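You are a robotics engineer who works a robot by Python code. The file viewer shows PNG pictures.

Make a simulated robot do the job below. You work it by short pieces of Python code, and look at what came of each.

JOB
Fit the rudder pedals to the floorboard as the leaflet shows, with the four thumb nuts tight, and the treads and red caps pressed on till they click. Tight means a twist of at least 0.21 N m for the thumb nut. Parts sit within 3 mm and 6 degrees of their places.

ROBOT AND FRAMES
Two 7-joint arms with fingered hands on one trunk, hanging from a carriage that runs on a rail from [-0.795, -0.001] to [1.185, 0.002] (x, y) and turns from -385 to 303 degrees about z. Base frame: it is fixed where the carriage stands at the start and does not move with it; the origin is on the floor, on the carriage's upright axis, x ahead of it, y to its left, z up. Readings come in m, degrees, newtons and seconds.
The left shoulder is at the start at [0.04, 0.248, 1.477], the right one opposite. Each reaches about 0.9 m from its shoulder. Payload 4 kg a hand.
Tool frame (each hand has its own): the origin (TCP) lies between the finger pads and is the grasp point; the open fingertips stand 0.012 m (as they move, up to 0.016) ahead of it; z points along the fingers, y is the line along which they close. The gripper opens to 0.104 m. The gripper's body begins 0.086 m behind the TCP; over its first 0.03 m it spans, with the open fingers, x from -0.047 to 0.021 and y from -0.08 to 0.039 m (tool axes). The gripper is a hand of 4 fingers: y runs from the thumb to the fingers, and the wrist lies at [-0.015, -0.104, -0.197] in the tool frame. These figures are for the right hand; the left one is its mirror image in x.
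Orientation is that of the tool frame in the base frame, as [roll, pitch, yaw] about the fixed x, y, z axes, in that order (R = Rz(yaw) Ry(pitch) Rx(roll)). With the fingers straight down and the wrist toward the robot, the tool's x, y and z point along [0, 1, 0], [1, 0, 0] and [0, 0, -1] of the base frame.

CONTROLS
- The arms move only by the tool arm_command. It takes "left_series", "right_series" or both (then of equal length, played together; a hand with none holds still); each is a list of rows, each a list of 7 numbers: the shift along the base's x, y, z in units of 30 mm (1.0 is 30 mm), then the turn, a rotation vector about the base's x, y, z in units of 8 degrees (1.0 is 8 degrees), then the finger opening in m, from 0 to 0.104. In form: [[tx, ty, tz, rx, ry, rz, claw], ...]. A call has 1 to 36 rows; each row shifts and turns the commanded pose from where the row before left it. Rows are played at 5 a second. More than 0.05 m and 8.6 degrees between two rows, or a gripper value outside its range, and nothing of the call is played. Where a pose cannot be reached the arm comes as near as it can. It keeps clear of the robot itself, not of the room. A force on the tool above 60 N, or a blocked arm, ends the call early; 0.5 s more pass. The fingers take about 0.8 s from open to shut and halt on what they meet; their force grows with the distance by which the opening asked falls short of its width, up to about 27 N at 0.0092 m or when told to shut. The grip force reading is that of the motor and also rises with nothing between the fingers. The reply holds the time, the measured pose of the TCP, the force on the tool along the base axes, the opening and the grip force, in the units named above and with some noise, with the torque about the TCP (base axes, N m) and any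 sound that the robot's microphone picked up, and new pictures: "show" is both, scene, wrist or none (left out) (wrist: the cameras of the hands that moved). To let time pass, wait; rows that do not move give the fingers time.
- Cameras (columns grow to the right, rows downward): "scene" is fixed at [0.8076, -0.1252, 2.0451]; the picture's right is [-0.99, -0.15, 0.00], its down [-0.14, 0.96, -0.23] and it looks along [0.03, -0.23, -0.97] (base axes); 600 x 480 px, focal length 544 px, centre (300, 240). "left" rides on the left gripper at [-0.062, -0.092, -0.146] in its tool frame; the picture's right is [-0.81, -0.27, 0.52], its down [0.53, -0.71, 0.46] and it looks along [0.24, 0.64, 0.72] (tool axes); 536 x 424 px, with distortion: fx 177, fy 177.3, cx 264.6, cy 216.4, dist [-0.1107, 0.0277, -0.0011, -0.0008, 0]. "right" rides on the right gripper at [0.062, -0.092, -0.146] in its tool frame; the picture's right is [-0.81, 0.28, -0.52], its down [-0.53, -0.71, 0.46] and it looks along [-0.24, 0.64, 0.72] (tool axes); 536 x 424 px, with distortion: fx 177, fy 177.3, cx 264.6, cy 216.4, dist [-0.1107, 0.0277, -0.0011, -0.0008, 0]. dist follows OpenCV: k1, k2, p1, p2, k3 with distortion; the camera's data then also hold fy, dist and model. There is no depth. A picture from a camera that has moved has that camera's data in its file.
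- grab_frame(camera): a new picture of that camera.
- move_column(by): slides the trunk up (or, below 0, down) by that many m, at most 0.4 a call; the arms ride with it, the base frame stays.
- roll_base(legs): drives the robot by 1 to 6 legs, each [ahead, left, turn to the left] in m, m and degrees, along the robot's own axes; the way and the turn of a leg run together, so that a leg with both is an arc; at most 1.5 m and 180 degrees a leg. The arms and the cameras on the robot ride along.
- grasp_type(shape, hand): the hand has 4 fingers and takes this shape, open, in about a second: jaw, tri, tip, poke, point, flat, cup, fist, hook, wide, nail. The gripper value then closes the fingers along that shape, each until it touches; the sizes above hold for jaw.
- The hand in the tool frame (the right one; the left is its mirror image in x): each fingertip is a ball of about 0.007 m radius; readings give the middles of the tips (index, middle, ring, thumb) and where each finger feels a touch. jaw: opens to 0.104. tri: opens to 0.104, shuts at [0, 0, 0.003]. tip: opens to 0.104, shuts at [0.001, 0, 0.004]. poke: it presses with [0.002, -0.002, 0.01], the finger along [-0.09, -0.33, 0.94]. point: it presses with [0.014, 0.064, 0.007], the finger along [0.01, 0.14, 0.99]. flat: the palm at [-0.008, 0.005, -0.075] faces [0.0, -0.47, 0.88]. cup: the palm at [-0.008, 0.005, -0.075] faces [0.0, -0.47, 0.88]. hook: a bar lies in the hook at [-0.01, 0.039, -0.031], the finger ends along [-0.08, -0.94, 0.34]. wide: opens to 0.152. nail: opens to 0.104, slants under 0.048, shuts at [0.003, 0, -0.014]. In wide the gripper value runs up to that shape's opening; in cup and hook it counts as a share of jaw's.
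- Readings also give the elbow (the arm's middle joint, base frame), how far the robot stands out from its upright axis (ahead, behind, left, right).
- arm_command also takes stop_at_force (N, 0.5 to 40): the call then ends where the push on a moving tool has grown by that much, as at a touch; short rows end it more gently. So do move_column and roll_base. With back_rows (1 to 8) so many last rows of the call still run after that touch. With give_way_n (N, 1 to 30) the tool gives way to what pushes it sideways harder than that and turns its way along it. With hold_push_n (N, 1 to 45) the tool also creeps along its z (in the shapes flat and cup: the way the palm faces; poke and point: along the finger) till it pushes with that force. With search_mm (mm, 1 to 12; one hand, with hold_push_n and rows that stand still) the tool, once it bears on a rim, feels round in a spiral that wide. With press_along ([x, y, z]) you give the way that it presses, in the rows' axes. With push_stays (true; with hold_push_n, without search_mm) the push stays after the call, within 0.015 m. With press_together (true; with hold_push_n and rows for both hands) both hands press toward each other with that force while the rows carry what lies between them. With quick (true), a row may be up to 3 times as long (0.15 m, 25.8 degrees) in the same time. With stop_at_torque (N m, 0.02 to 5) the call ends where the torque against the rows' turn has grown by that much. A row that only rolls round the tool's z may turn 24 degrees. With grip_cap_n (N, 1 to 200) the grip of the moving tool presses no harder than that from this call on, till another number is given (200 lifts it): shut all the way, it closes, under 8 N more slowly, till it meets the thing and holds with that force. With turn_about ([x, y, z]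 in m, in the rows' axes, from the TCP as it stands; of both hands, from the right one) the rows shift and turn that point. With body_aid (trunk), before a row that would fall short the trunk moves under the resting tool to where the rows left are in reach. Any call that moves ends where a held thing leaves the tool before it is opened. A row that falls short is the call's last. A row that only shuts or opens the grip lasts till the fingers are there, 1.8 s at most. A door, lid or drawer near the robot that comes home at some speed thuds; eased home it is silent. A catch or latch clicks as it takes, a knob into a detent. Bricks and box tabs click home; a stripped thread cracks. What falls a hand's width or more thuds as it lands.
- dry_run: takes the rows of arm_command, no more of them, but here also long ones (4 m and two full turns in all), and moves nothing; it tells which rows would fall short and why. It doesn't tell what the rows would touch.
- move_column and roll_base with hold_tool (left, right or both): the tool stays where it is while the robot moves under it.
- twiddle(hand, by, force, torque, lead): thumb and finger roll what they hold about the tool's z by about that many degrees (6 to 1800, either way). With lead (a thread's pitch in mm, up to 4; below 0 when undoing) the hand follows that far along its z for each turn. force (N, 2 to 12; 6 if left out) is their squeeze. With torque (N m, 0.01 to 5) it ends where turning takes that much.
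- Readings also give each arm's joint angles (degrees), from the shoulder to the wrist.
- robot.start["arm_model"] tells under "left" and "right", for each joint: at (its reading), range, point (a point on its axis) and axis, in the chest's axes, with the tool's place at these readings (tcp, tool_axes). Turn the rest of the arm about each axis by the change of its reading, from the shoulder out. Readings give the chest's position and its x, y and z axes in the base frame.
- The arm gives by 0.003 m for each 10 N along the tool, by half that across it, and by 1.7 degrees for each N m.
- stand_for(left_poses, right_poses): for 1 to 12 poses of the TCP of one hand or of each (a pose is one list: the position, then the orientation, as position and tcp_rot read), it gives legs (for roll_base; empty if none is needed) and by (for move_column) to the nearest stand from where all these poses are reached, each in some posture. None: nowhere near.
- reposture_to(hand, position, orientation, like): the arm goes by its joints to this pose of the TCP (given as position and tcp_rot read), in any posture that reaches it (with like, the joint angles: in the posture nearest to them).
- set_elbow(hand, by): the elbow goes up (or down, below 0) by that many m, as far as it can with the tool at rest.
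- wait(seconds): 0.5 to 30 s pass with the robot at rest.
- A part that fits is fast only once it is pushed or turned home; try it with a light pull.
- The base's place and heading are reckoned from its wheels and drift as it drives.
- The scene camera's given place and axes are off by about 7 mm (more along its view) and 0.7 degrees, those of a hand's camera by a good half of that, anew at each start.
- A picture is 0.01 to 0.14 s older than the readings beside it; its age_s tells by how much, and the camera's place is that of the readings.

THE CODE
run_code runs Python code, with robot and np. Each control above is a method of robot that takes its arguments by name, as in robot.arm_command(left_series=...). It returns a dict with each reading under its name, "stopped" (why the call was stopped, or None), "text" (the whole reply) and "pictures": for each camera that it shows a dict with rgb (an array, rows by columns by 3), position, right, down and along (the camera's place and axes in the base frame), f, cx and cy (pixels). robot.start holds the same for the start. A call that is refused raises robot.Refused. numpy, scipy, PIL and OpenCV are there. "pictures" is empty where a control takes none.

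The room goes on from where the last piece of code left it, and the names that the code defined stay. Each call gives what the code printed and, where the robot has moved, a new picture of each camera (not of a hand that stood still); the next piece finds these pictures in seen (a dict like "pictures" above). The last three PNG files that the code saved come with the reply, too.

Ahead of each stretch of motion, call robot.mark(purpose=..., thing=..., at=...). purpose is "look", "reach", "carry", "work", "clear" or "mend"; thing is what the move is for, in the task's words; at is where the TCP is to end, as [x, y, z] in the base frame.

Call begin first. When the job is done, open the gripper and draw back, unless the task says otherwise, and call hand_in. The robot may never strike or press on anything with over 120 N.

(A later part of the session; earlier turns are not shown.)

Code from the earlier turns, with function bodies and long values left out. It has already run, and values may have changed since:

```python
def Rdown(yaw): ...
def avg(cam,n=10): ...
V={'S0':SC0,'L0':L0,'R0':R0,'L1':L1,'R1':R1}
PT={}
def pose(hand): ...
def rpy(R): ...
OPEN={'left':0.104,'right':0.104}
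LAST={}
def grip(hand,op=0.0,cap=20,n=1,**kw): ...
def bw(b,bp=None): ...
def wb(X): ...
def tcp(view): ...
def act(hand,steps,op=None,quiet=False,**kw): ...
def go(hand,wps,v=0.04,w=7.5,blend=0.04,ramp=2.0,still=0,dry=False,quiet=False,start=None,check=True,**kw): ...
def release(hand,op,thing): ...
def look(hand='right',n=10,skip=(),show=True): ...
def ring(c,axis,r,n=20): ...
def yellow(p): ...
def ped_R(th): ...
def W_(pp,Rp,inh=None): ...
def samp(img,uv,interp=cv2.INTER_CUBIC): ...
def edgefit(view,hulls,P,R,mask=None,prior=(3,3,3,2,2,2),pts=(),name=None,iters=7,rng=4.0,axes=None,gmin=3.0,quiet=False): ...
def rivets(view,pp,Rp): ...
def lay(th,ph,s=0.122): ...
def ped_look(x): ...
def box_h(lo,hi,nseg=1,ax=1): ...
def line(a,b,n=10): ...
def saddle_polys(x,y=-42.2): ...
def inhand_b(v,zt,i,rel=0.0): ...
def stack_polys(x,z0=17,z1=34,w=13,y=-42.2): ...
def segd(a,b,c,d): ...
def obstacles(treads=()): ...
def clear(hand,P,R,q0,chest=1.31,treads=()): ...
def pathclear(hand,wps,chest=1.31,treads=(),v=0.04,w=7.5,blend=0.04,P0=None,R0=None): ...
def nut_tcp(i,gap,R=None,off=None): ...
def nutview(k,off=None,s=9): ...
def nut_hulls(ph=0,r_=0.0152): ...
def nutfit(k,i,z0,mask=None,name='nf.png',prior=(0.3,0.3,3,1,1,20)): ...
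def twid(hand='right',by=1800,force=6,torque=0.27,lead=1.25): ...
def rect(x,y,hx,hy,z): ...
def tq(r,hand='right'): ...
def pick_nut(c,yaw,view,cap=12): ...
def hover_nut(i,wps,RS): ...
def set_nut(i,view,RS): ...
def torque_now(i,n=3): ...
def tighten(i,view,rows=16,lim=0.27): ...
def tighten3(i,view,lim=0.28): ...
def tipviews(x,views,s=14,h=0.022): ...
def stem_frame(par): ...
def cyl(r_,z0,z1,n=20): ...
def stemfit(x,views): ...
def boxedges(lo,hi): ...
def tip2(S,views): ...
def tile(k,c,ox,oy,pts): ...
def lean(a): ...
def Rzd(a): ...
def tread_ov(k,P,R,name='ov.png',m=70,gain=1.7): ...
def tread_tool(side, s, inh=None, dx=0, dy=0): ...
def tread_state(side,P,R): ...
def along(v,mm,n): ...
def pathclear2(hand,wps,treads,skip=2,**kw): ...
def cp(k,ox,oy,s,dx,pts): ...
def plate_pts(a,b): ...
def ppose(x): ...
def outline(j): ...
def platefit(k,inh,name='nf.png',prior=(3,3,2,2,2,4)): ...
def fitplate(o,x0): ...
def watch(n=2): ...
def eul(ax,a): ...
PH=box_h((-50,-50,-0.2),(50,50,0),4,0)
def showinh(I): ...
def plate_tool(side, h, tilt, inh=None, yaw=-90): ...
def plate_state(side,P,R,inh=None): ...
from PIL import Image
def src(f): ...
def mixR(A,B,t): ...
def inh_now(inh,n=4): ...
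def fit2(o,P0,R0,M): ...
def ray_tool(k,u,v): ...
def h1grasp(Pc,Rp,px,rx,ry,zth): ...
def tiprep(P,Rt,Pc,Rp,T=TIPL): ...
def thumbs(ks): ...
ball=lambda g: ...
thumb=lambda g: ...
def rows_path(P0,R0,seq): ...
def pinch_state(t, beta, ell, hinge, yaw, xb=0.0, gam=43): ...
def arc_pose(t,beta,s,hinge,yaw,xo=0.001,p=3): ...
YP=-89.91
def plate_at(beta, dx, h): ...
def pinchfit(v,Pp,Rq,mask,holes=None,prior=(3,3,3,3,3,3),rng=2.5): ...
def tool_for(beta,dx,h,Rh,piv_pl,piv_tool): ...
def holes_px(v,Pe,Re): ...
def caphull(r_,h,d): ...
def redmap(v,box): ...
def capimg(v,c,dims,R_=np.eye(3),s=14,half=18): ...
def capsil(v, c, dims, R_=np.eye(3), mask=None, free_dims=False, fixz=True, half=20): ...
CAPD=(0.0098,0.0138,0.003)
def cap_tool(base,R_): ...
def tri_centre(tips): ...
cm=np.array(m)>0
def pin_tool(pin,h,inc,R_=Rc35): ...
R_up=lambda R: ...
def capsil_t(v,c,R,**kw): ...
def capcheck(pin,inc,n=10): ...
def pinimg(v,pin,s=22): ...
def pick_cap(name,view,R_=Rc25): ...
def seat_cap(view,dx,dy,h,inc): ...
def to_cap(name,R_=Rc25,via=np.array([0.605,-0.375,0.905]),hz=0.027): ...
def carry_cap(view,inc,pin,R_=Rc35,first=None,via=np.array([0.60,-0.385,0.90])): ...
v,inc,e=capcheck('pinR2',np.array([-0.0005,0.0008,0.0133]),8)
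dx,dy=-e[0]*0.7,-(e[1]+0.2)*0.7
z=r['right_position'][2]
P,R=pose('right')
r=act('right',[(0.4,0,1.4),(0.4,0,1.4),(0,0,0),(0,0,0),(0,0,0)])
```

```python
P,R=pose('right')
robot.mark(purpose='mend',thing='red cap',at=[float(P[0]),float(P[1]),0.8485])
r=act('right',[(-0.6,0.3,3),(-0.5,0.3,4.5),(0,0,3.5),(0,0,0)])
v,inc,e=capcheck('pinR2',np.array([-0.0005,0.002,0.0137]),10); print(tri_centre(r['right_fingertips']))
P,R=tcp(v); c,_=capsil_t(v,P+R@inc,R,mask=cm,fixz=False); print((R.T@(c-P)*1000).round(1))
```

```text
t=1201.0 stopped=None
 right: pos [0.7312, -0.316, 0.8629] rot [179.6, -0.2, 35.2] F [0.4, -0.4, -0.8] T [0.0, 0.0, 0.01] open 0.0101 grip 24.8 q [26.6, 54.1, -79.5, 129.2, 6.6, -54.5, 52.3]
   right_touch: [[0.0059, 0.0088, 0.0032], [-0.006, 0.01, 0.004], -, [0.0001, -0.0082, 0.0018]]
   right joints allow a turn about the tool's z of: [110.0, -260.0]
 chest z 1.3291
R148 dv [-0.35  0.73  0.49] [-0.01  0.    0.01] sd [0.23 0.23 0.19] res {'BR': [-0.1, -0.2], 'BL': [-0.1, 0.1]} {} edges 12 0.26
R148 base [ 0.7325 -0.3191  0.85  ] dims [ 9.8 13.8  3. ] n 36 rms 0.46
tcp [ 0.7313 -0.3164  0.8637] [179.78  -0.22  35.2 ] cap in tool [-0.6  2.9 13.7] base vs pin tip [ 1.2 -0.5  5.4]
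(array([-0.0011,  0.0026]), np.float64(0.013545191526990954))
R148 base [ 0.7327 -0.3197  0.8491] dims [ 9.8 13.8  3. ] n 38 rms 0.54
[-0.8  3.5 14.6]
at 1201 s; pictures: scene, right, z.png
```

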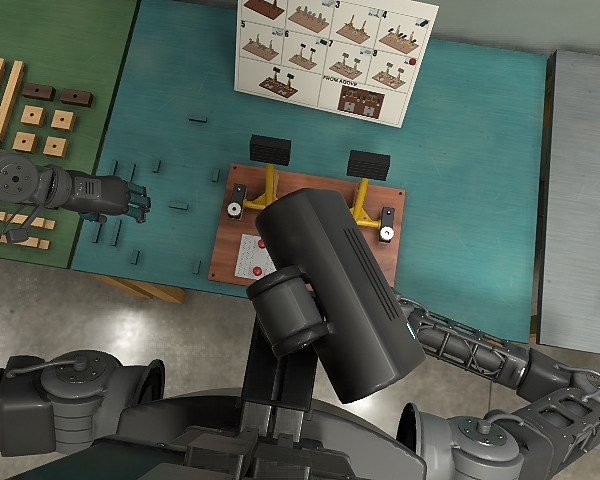

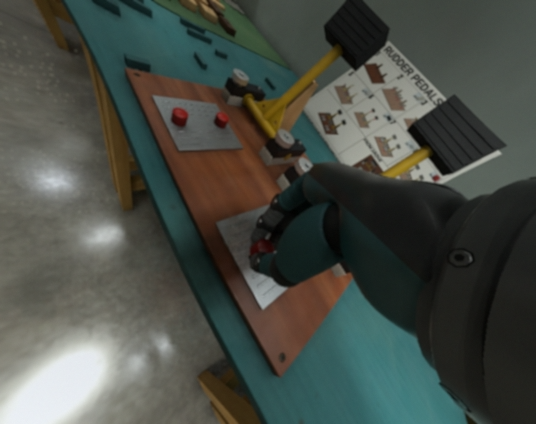

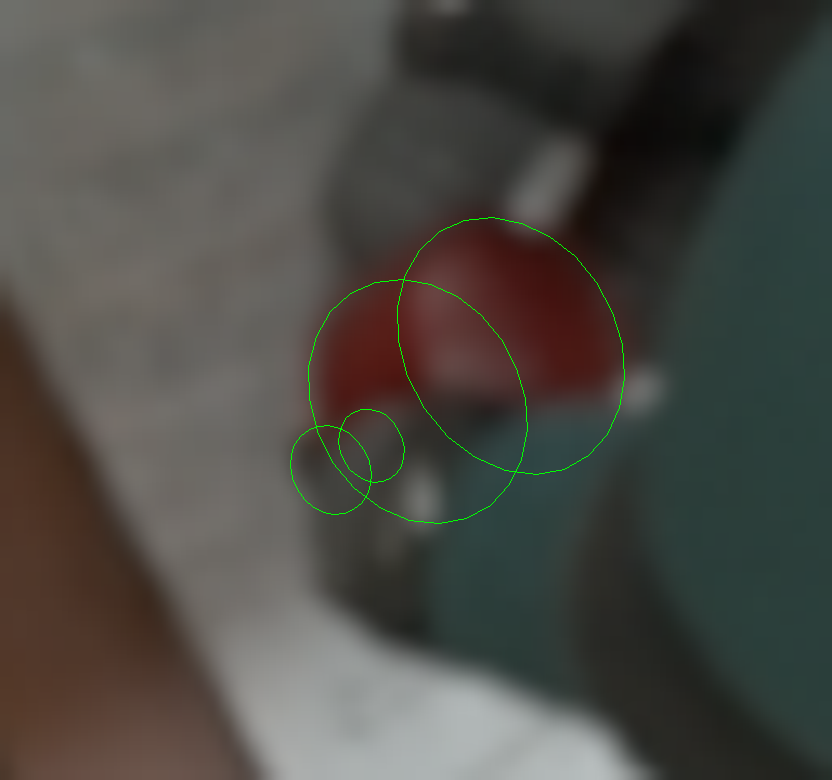

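```python
robot.mark(purpose='mend',thing='red cap',at=[0.730,-0.3164,0.849])
r=act('right',[(-0.7,0,-1.2),(-0.7,0,-1.8)]+[(0,0,-2)]*7+[(0,0,0)],stop_at_force=4)
if r['right_position'][2]<0.852:
    robot.mark(purpose='work',thing='red cap',at=[0.730,-0.3164,0.8485])
    if 'snap' not in r['text']:
        r=act('right',[(0,0,-2)]*7+[(0,0,0)],stop_at_force=14)
    r=act('right',[(0,0,0)]*3)
```

```text
t=1203.5 stopped=stopped in row 10 (right hand): the force on the tool changed by as much as was asked; the commanded pose now lies on the row's line, as far along as the tool got
 right: pos [0.7306, -0.3162, 0.8483] rot [179.7, -0.2, 35.2] F [-0.3, 0.6, 0.3] T [-0.01, -0.01, -0.02] open 0.0111 grip 21.2 q [25.6, 53.5, -79.7, 126.9, 5.3, -52.7, 52.5]
   right_touch: [[0.0057, 0.0088, 0.0028], [-0.0067, 0.0101, 0.0032], -, [0.001, -0.0082, 0.002]]
   right joints allow a turn about the tool's z of: [120.0, -260.0]
   stopped in row 10 (right hand): the force on the tool changed by as much as was asked; the commanded pose now lies on the row's line, as far along as the tool got
 chest z 1.3291
t=1205.0 stopped=stopped in row 5 (right hand): the force on the tool changed by as much as was asked; the commanded pose now lies on the row's line, as far along as the tool got
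 right: pos [0.7302, -0.3182, 0.8471] rot [179.6, -0.2, 35.2] F [-1.5, 1.1, 1.2] T [0.02, 0.02, -0.04] open 0.0098 grip 24.4 q [25.3, 53.3, -79.5, 126.7, 5.1, -52.6, 52.5]
   right_touch: [[0.0063, 0.0087, 0.003], [-0.0052, 0.0099, 0.0075], -, [0.0011, -0.0091, 0.0033]]
   right joints allow a turn about the tool's z of: [120.0, -260.0]
   heard: snap
   stopped in row 5 (right hand): the force on the tool changed by as much as was asked; the commanded pose now lies on the row's line, as far along as the tool got
 chest z 1.329
t=1205.6 stopped=None
 right: pos [0.7301, -0.3181, 0.8471] rot [179.6, -0.2, 35.3] F [-0.9, -0.2, -0.3] T [-0.05, 0.02, -0.04] open 0.0098 grip 25.3 q [25.3, 53.4, -79.5, 126.7, 5.0, -52.4, 52.5]
   left_mean force: [-0.42, -0.02, -0.01]
   right_mean force: [-1.41, 0.19, -0.21]
   right_touch: [[0.0057, 0.0088, 0.003], [-0.0053, 0.0097, 0.0079], -, [0.0008, -0.0088, 0.0028]]
   right joints allow a turn about the tool's z of: [120.0, -260.0]
 chest z 1.3291
at 1206 s; pictures: scene, right
```

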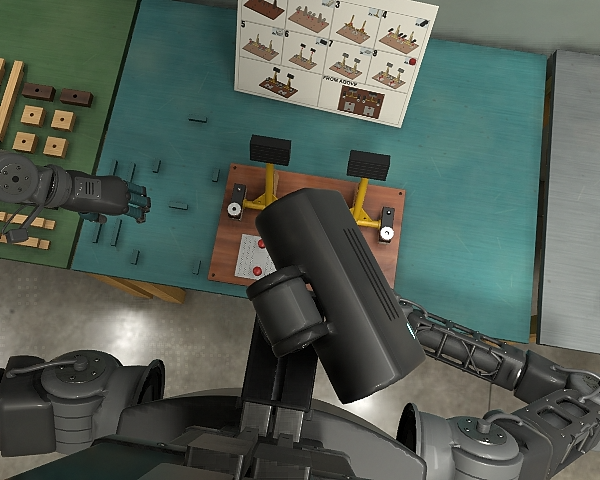

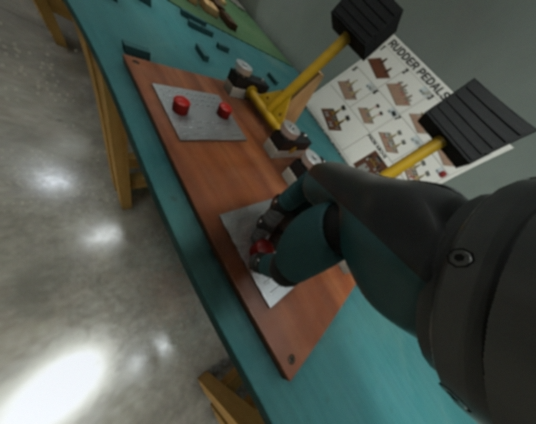

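```python
robot.mark(purpose='work',thing='red cap',at=[0.730,-0.3175,0.848])
z0=LAST['r']['right_position'][2]
for k in range(5):
    r=act('right',[(0,0,1.2 if k==0 else 0.7),(0,0,0),(0,0,0),(0,0,0)],quiet=True)
    print(r['right_position'],r['right_mean force'],r['right_joint angles'],[l for l in r['text'].split('\n') if 'heard' in l])
    if r['right_mean force'][2]<-2.5 or 'pop' in r['text']: break
```

```text
[0.73, -0.318, 0.8472] [0.3, -0.3, -2.68] [25.2, 53.5, -79.5, 126.7, 4.9, -52.4, 52.5] []
at 1207 s; pictures: scene
```

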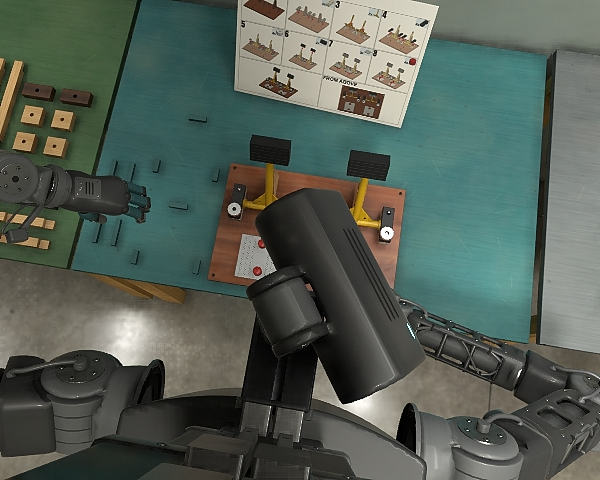

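```python
for k in range(3):
    r=act('right',[(0,0,0.7),(0,0,0),(0,0,0),(0,0,0)],quiet=True)
    print(r['right_position'],r['right_mean force'],r['right_joint angles'],[l for l in r['text'].split('\n') if 'heard' in l])
    if r['right_mean force'][2]<-4.0 or 'pop' in r['text']: break
```

```text
[0.73, -0.318, 0.8472] [0.31, -0.64, -5.73] [25.2, 53.5, -79.5, 126.7, 4.9, -52.5, 52.5] []
at 1207 s; pictures: scene
```

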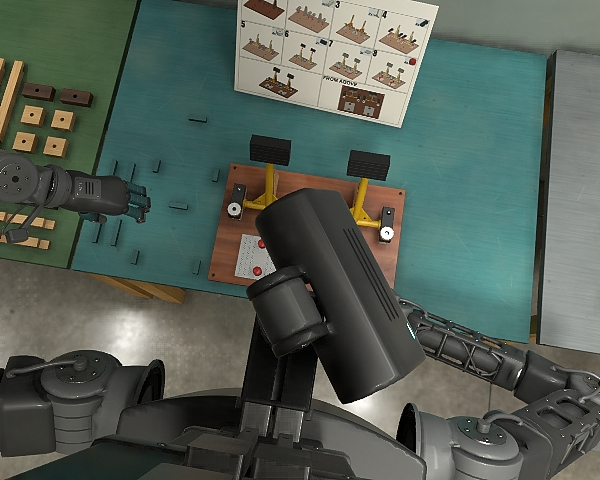

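```python
r=release('right',0.040,'red cap'); print([l for l in r['text'].split('\n') if 'heard' in l])
P,R=pose('right'); Pend=np.array([0.50,-0.42,0.97]); Rend=Rzd(45)@Rdown(0)
wps=[(P+[0,0,0.045],R,0.05),(np.array([0.60,-0.36,0.925]),Rzd(40)@Rdown(0),0.07),(Pend,Rend,0.07)]
pathclear2('right',wps,('L','R'))
robot.mark(purpose='clear',thing='red cap',at=[float(x) for x in Pend])
r=go('right',wps,still=1)
vr=look('right',10); vl=look('left',10)
Image.fromarray(np.clip(V[vr]['rgb'],0,255).astype(np.uint8)).crop((60,40,330,330)).resize((945,1015),Image.LANCZOS).save('r.png')
Image.fromarray(np.clip(V[vl]['rgb'],0,255).astype(np.uint8)).crop((190,120,350,270)).resize((960,900),Image.LANCZOS).save('l.png')
V['SF']=avg('scene',6)
W=Image.new('RGB',(1200,480)); W.paste(Image.fromarray(np.clip(V['S0']['rgb'],0,255).astype(np.uint8)),(0,0)); W.paste(Image.fromarray(np.clip(V['SF']['rgb'],0,255).astype(np.uint8)),(600,0)); W.resize((1800,720),Image.LANCZOS).save('s.png')
```

```text
released [0.73, -0.3181, 0.8473] 0.041 [-0.3, -0.1, 0.8] []
[]
['102 fing/stemR j15', '106 fing/stemR j11', '103 fing/stemR j9', '104 fing/stemR j9', '115 fing/stemR j10', '119 knuck/treadR j12', '126 knuck/treadR j15', '139 knuck/treadR j18', '152 knuck/treadR j22', '157 knuck/treadR j23']
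t=1211.5 stopped=None
 right: pos [0.4996, -0.4199, 0.972] rot [179.8, 0.2, 44.9] F [-0.2, -0.4, -0.1] T [0.01, -0.02, 0.03] open 0.0681 grip 0.0 q [43.6, 87.6, -69.9, 120.4, 85.2, -32.1, -16.9]
   right joints allow a turn about the tool's z of: [160.0, -180.0]
 chest z 1.3291
R149 dv [ 0.63 -0.49 -0.31] [-0.01 -0.    0.01] sd [0.41 0.23 0.47] res {'BR': [-0.2, 0.1]} {} edges 15 0.27
L150 dv [-0.37 -0.02  1.11] [0. 0. 0.] sd [0.51 0.48 0.7 ] res {} {} edges 0 0.0
at 1212 s; pictures: scene, right, r.png, l.png, s.png
```

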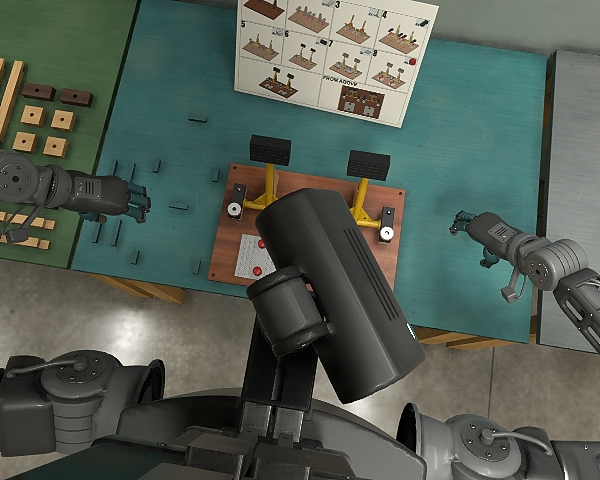

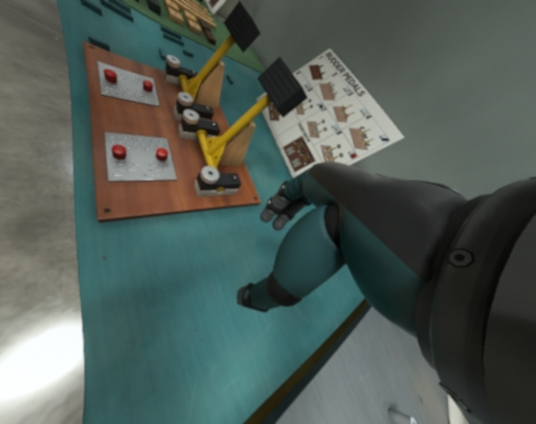

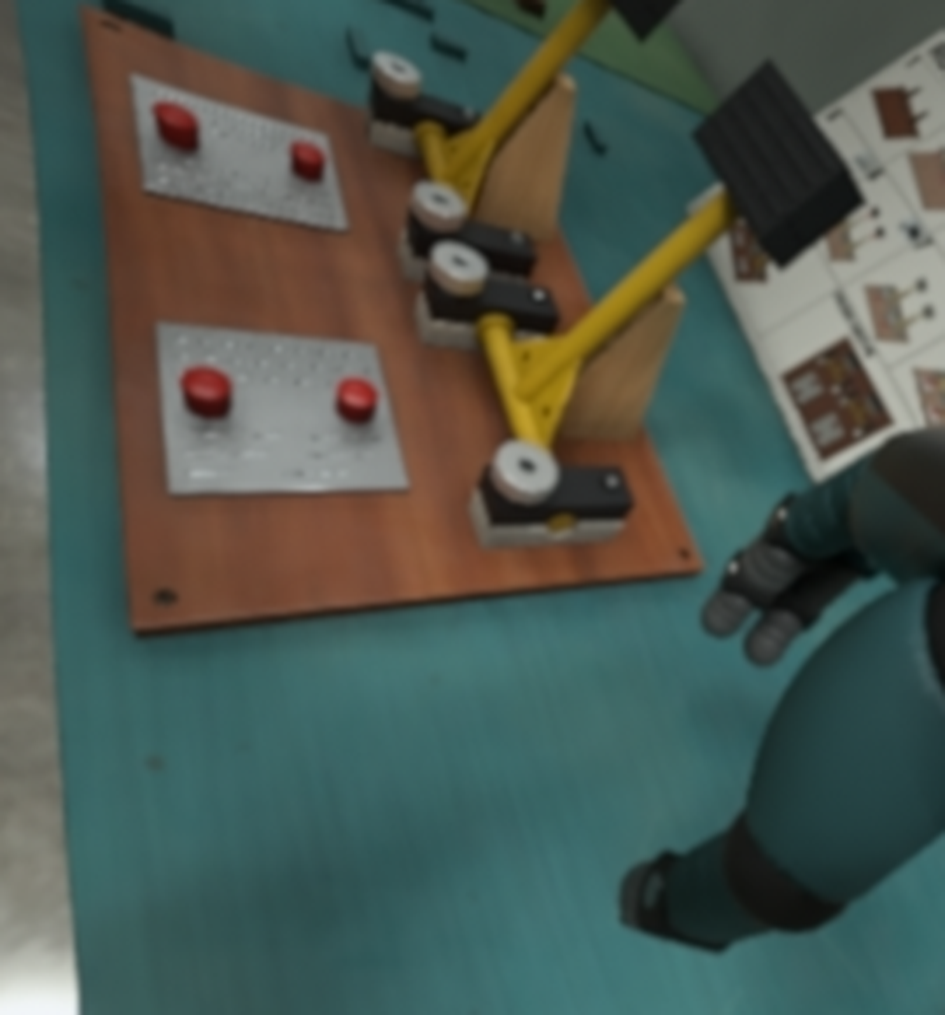

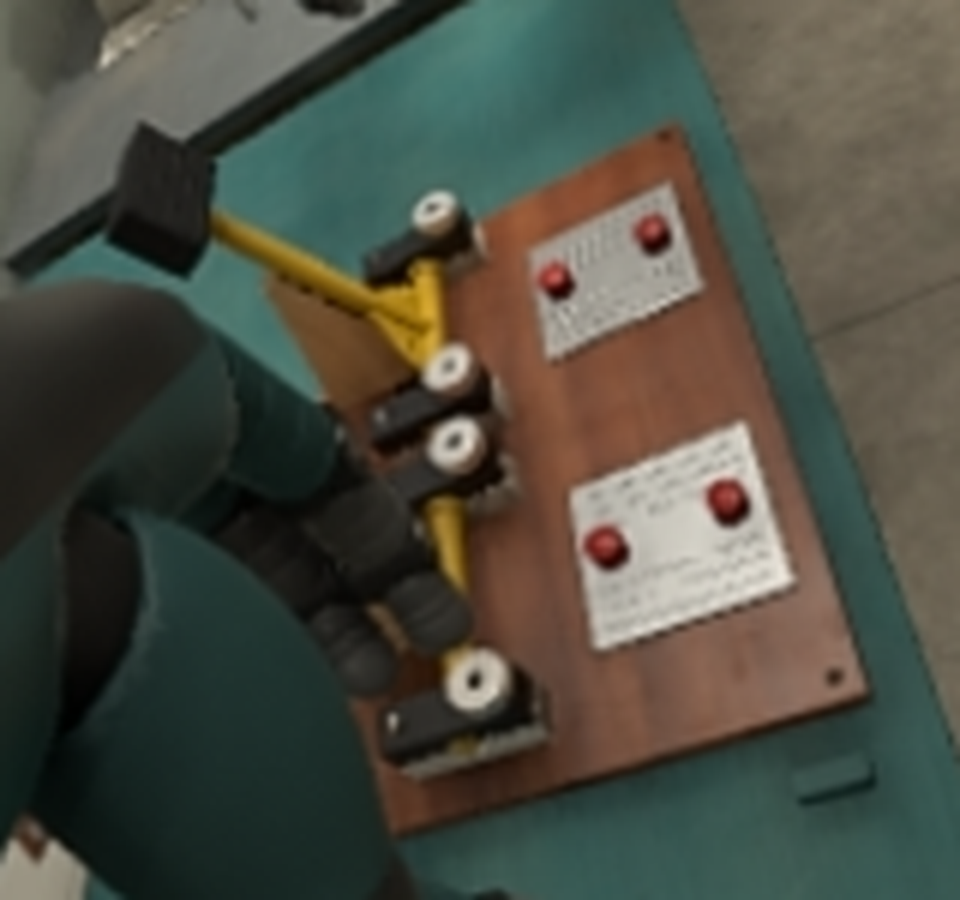

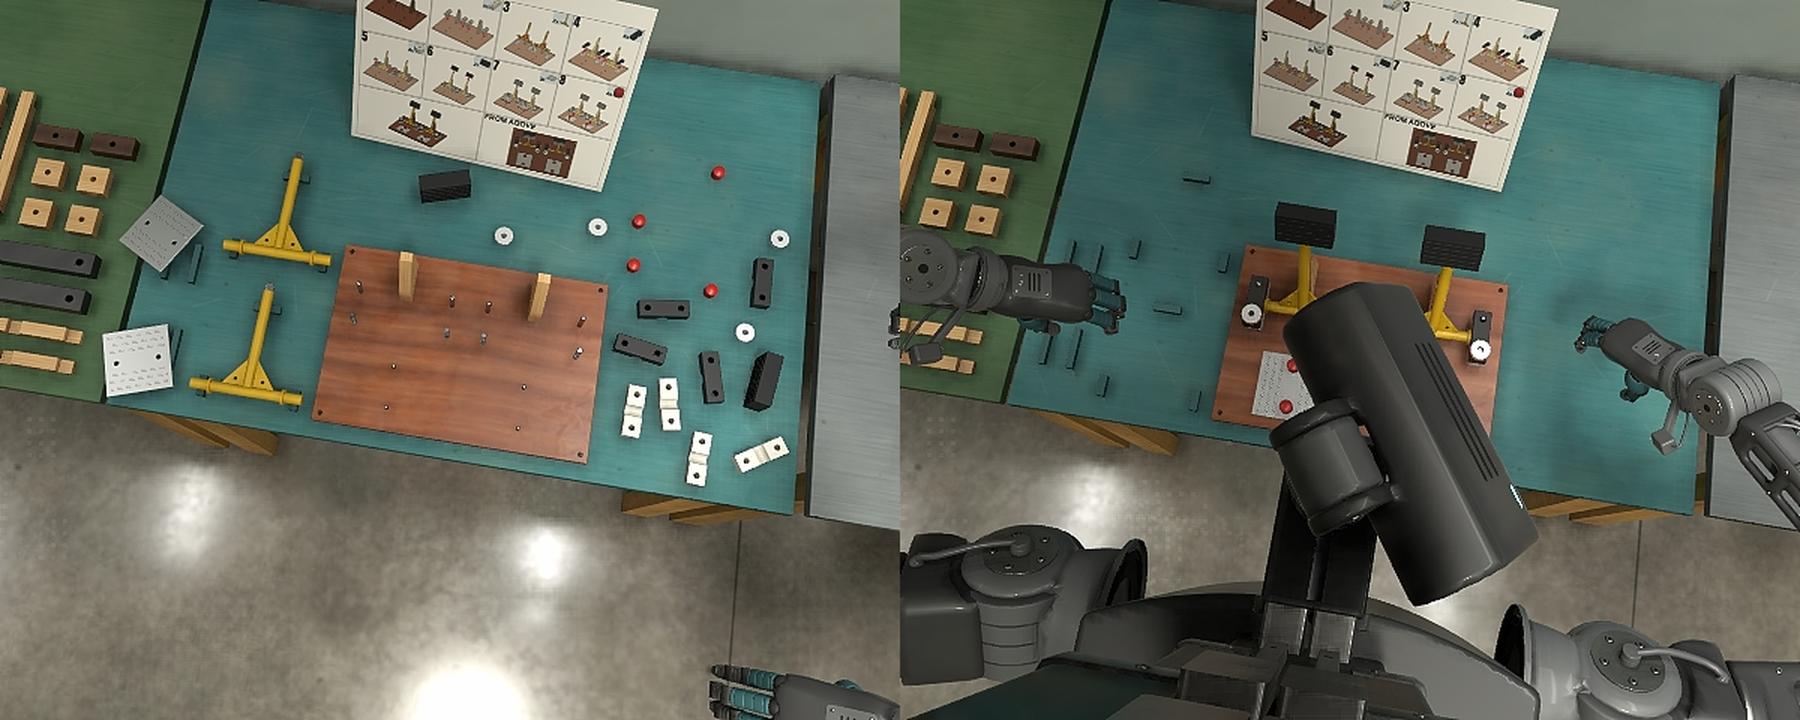

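```python
for pn in ('pinR2','pinR1','pinL2','pinL1'):
    for vv in ('R149','L150'):
        try:
            pc=np.array([*PT[pn][:2],0.8346]); c,_=capsil(vv,pc,CAPD); print('   ',pn,vv,((c-pc)*1000).round(1))
        except Exception as ex: print(pn,vv,ex)
for sx in (-100,100):
    Pn,Rn=edgefit('R149',PH,bw([sx,75.8,4]),Rzd(YP),None,(2,2,2,2,2,2),[],rng=1.5,axes=Rzd(YP),quiet=True); print(wb(Pn).round(1),rpy(Rn))
r=LAST['r']; print(r['left_opening'],r['right_opening'],r['left_force'],r['right_force'],r.get('left_touch'),r.get('right_touch'))
```

```text
R149 base [ 0.7308 -0.319   0.8346] dims [ 9.8 13.8  3. ] n 72 rms 0.25
    pinR2 R149 [-0.5 -0.4 -0. ]
L150 base [ 0.7297 -0.3189  0.8346] dims [ 9.8 13.8  3. ] n 64 rms 0.24
    pinR2 L150 [-1.6 -0.3  0. ]
R149 base [ 0.7307 -0.3826  0.8346] dims [ 9.8 13.8  3. ] n 72 rms 0.36
    pinR1 R149 [-0.7  0.1 -0. ]
L150 base [ 0.731  -0.3818  0.8346] dims [ 9.8 13.8  3. ] n 55 rms 0.17
    pinR1 L150 [-0.4  0.8 -0. ]
R149 base [ 0.9294 -0.3188  0.8346] dims [ 9.8 13.8  3. ] n 72 rms 0.28
    pinL2 R149 [-1.9 -0.5 -0. ]
L150 base [ 0.9304 -0.3181  0.8346] dims [ 9.8 13.8  3. ] n 72 rms 0.21
    pinL2 L150 [-0.9  0.2 -0. ]
R149 base [ 0.9299 -0.3823  0.8346] dims [ 9.8 13.8  3. ] n 72 rms 0.54
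    pinL1 R149 [-1.6  0.1 -0. ]
L150 base [ 0.9303 -0.3813  0.8346] dims [ 9.8 13.8  3. ] n 71 rms 0.29
    pinL1 L150 [-1.1  1.  -0. ]
[-98.9  75.5   2.4] [  0.61  -0.13 -90.06]
[102.4  74.9   1.9] [  0.89  -0.02 -89.93]
0.0489 0.0681 [-0.8, -0.8, -0.3] [-0.2, -0.4, -0.1] None None
at 1212 s; pictures: none, as the robot has not moved
```

Request:
hand_in()

```text
Handed in.
```

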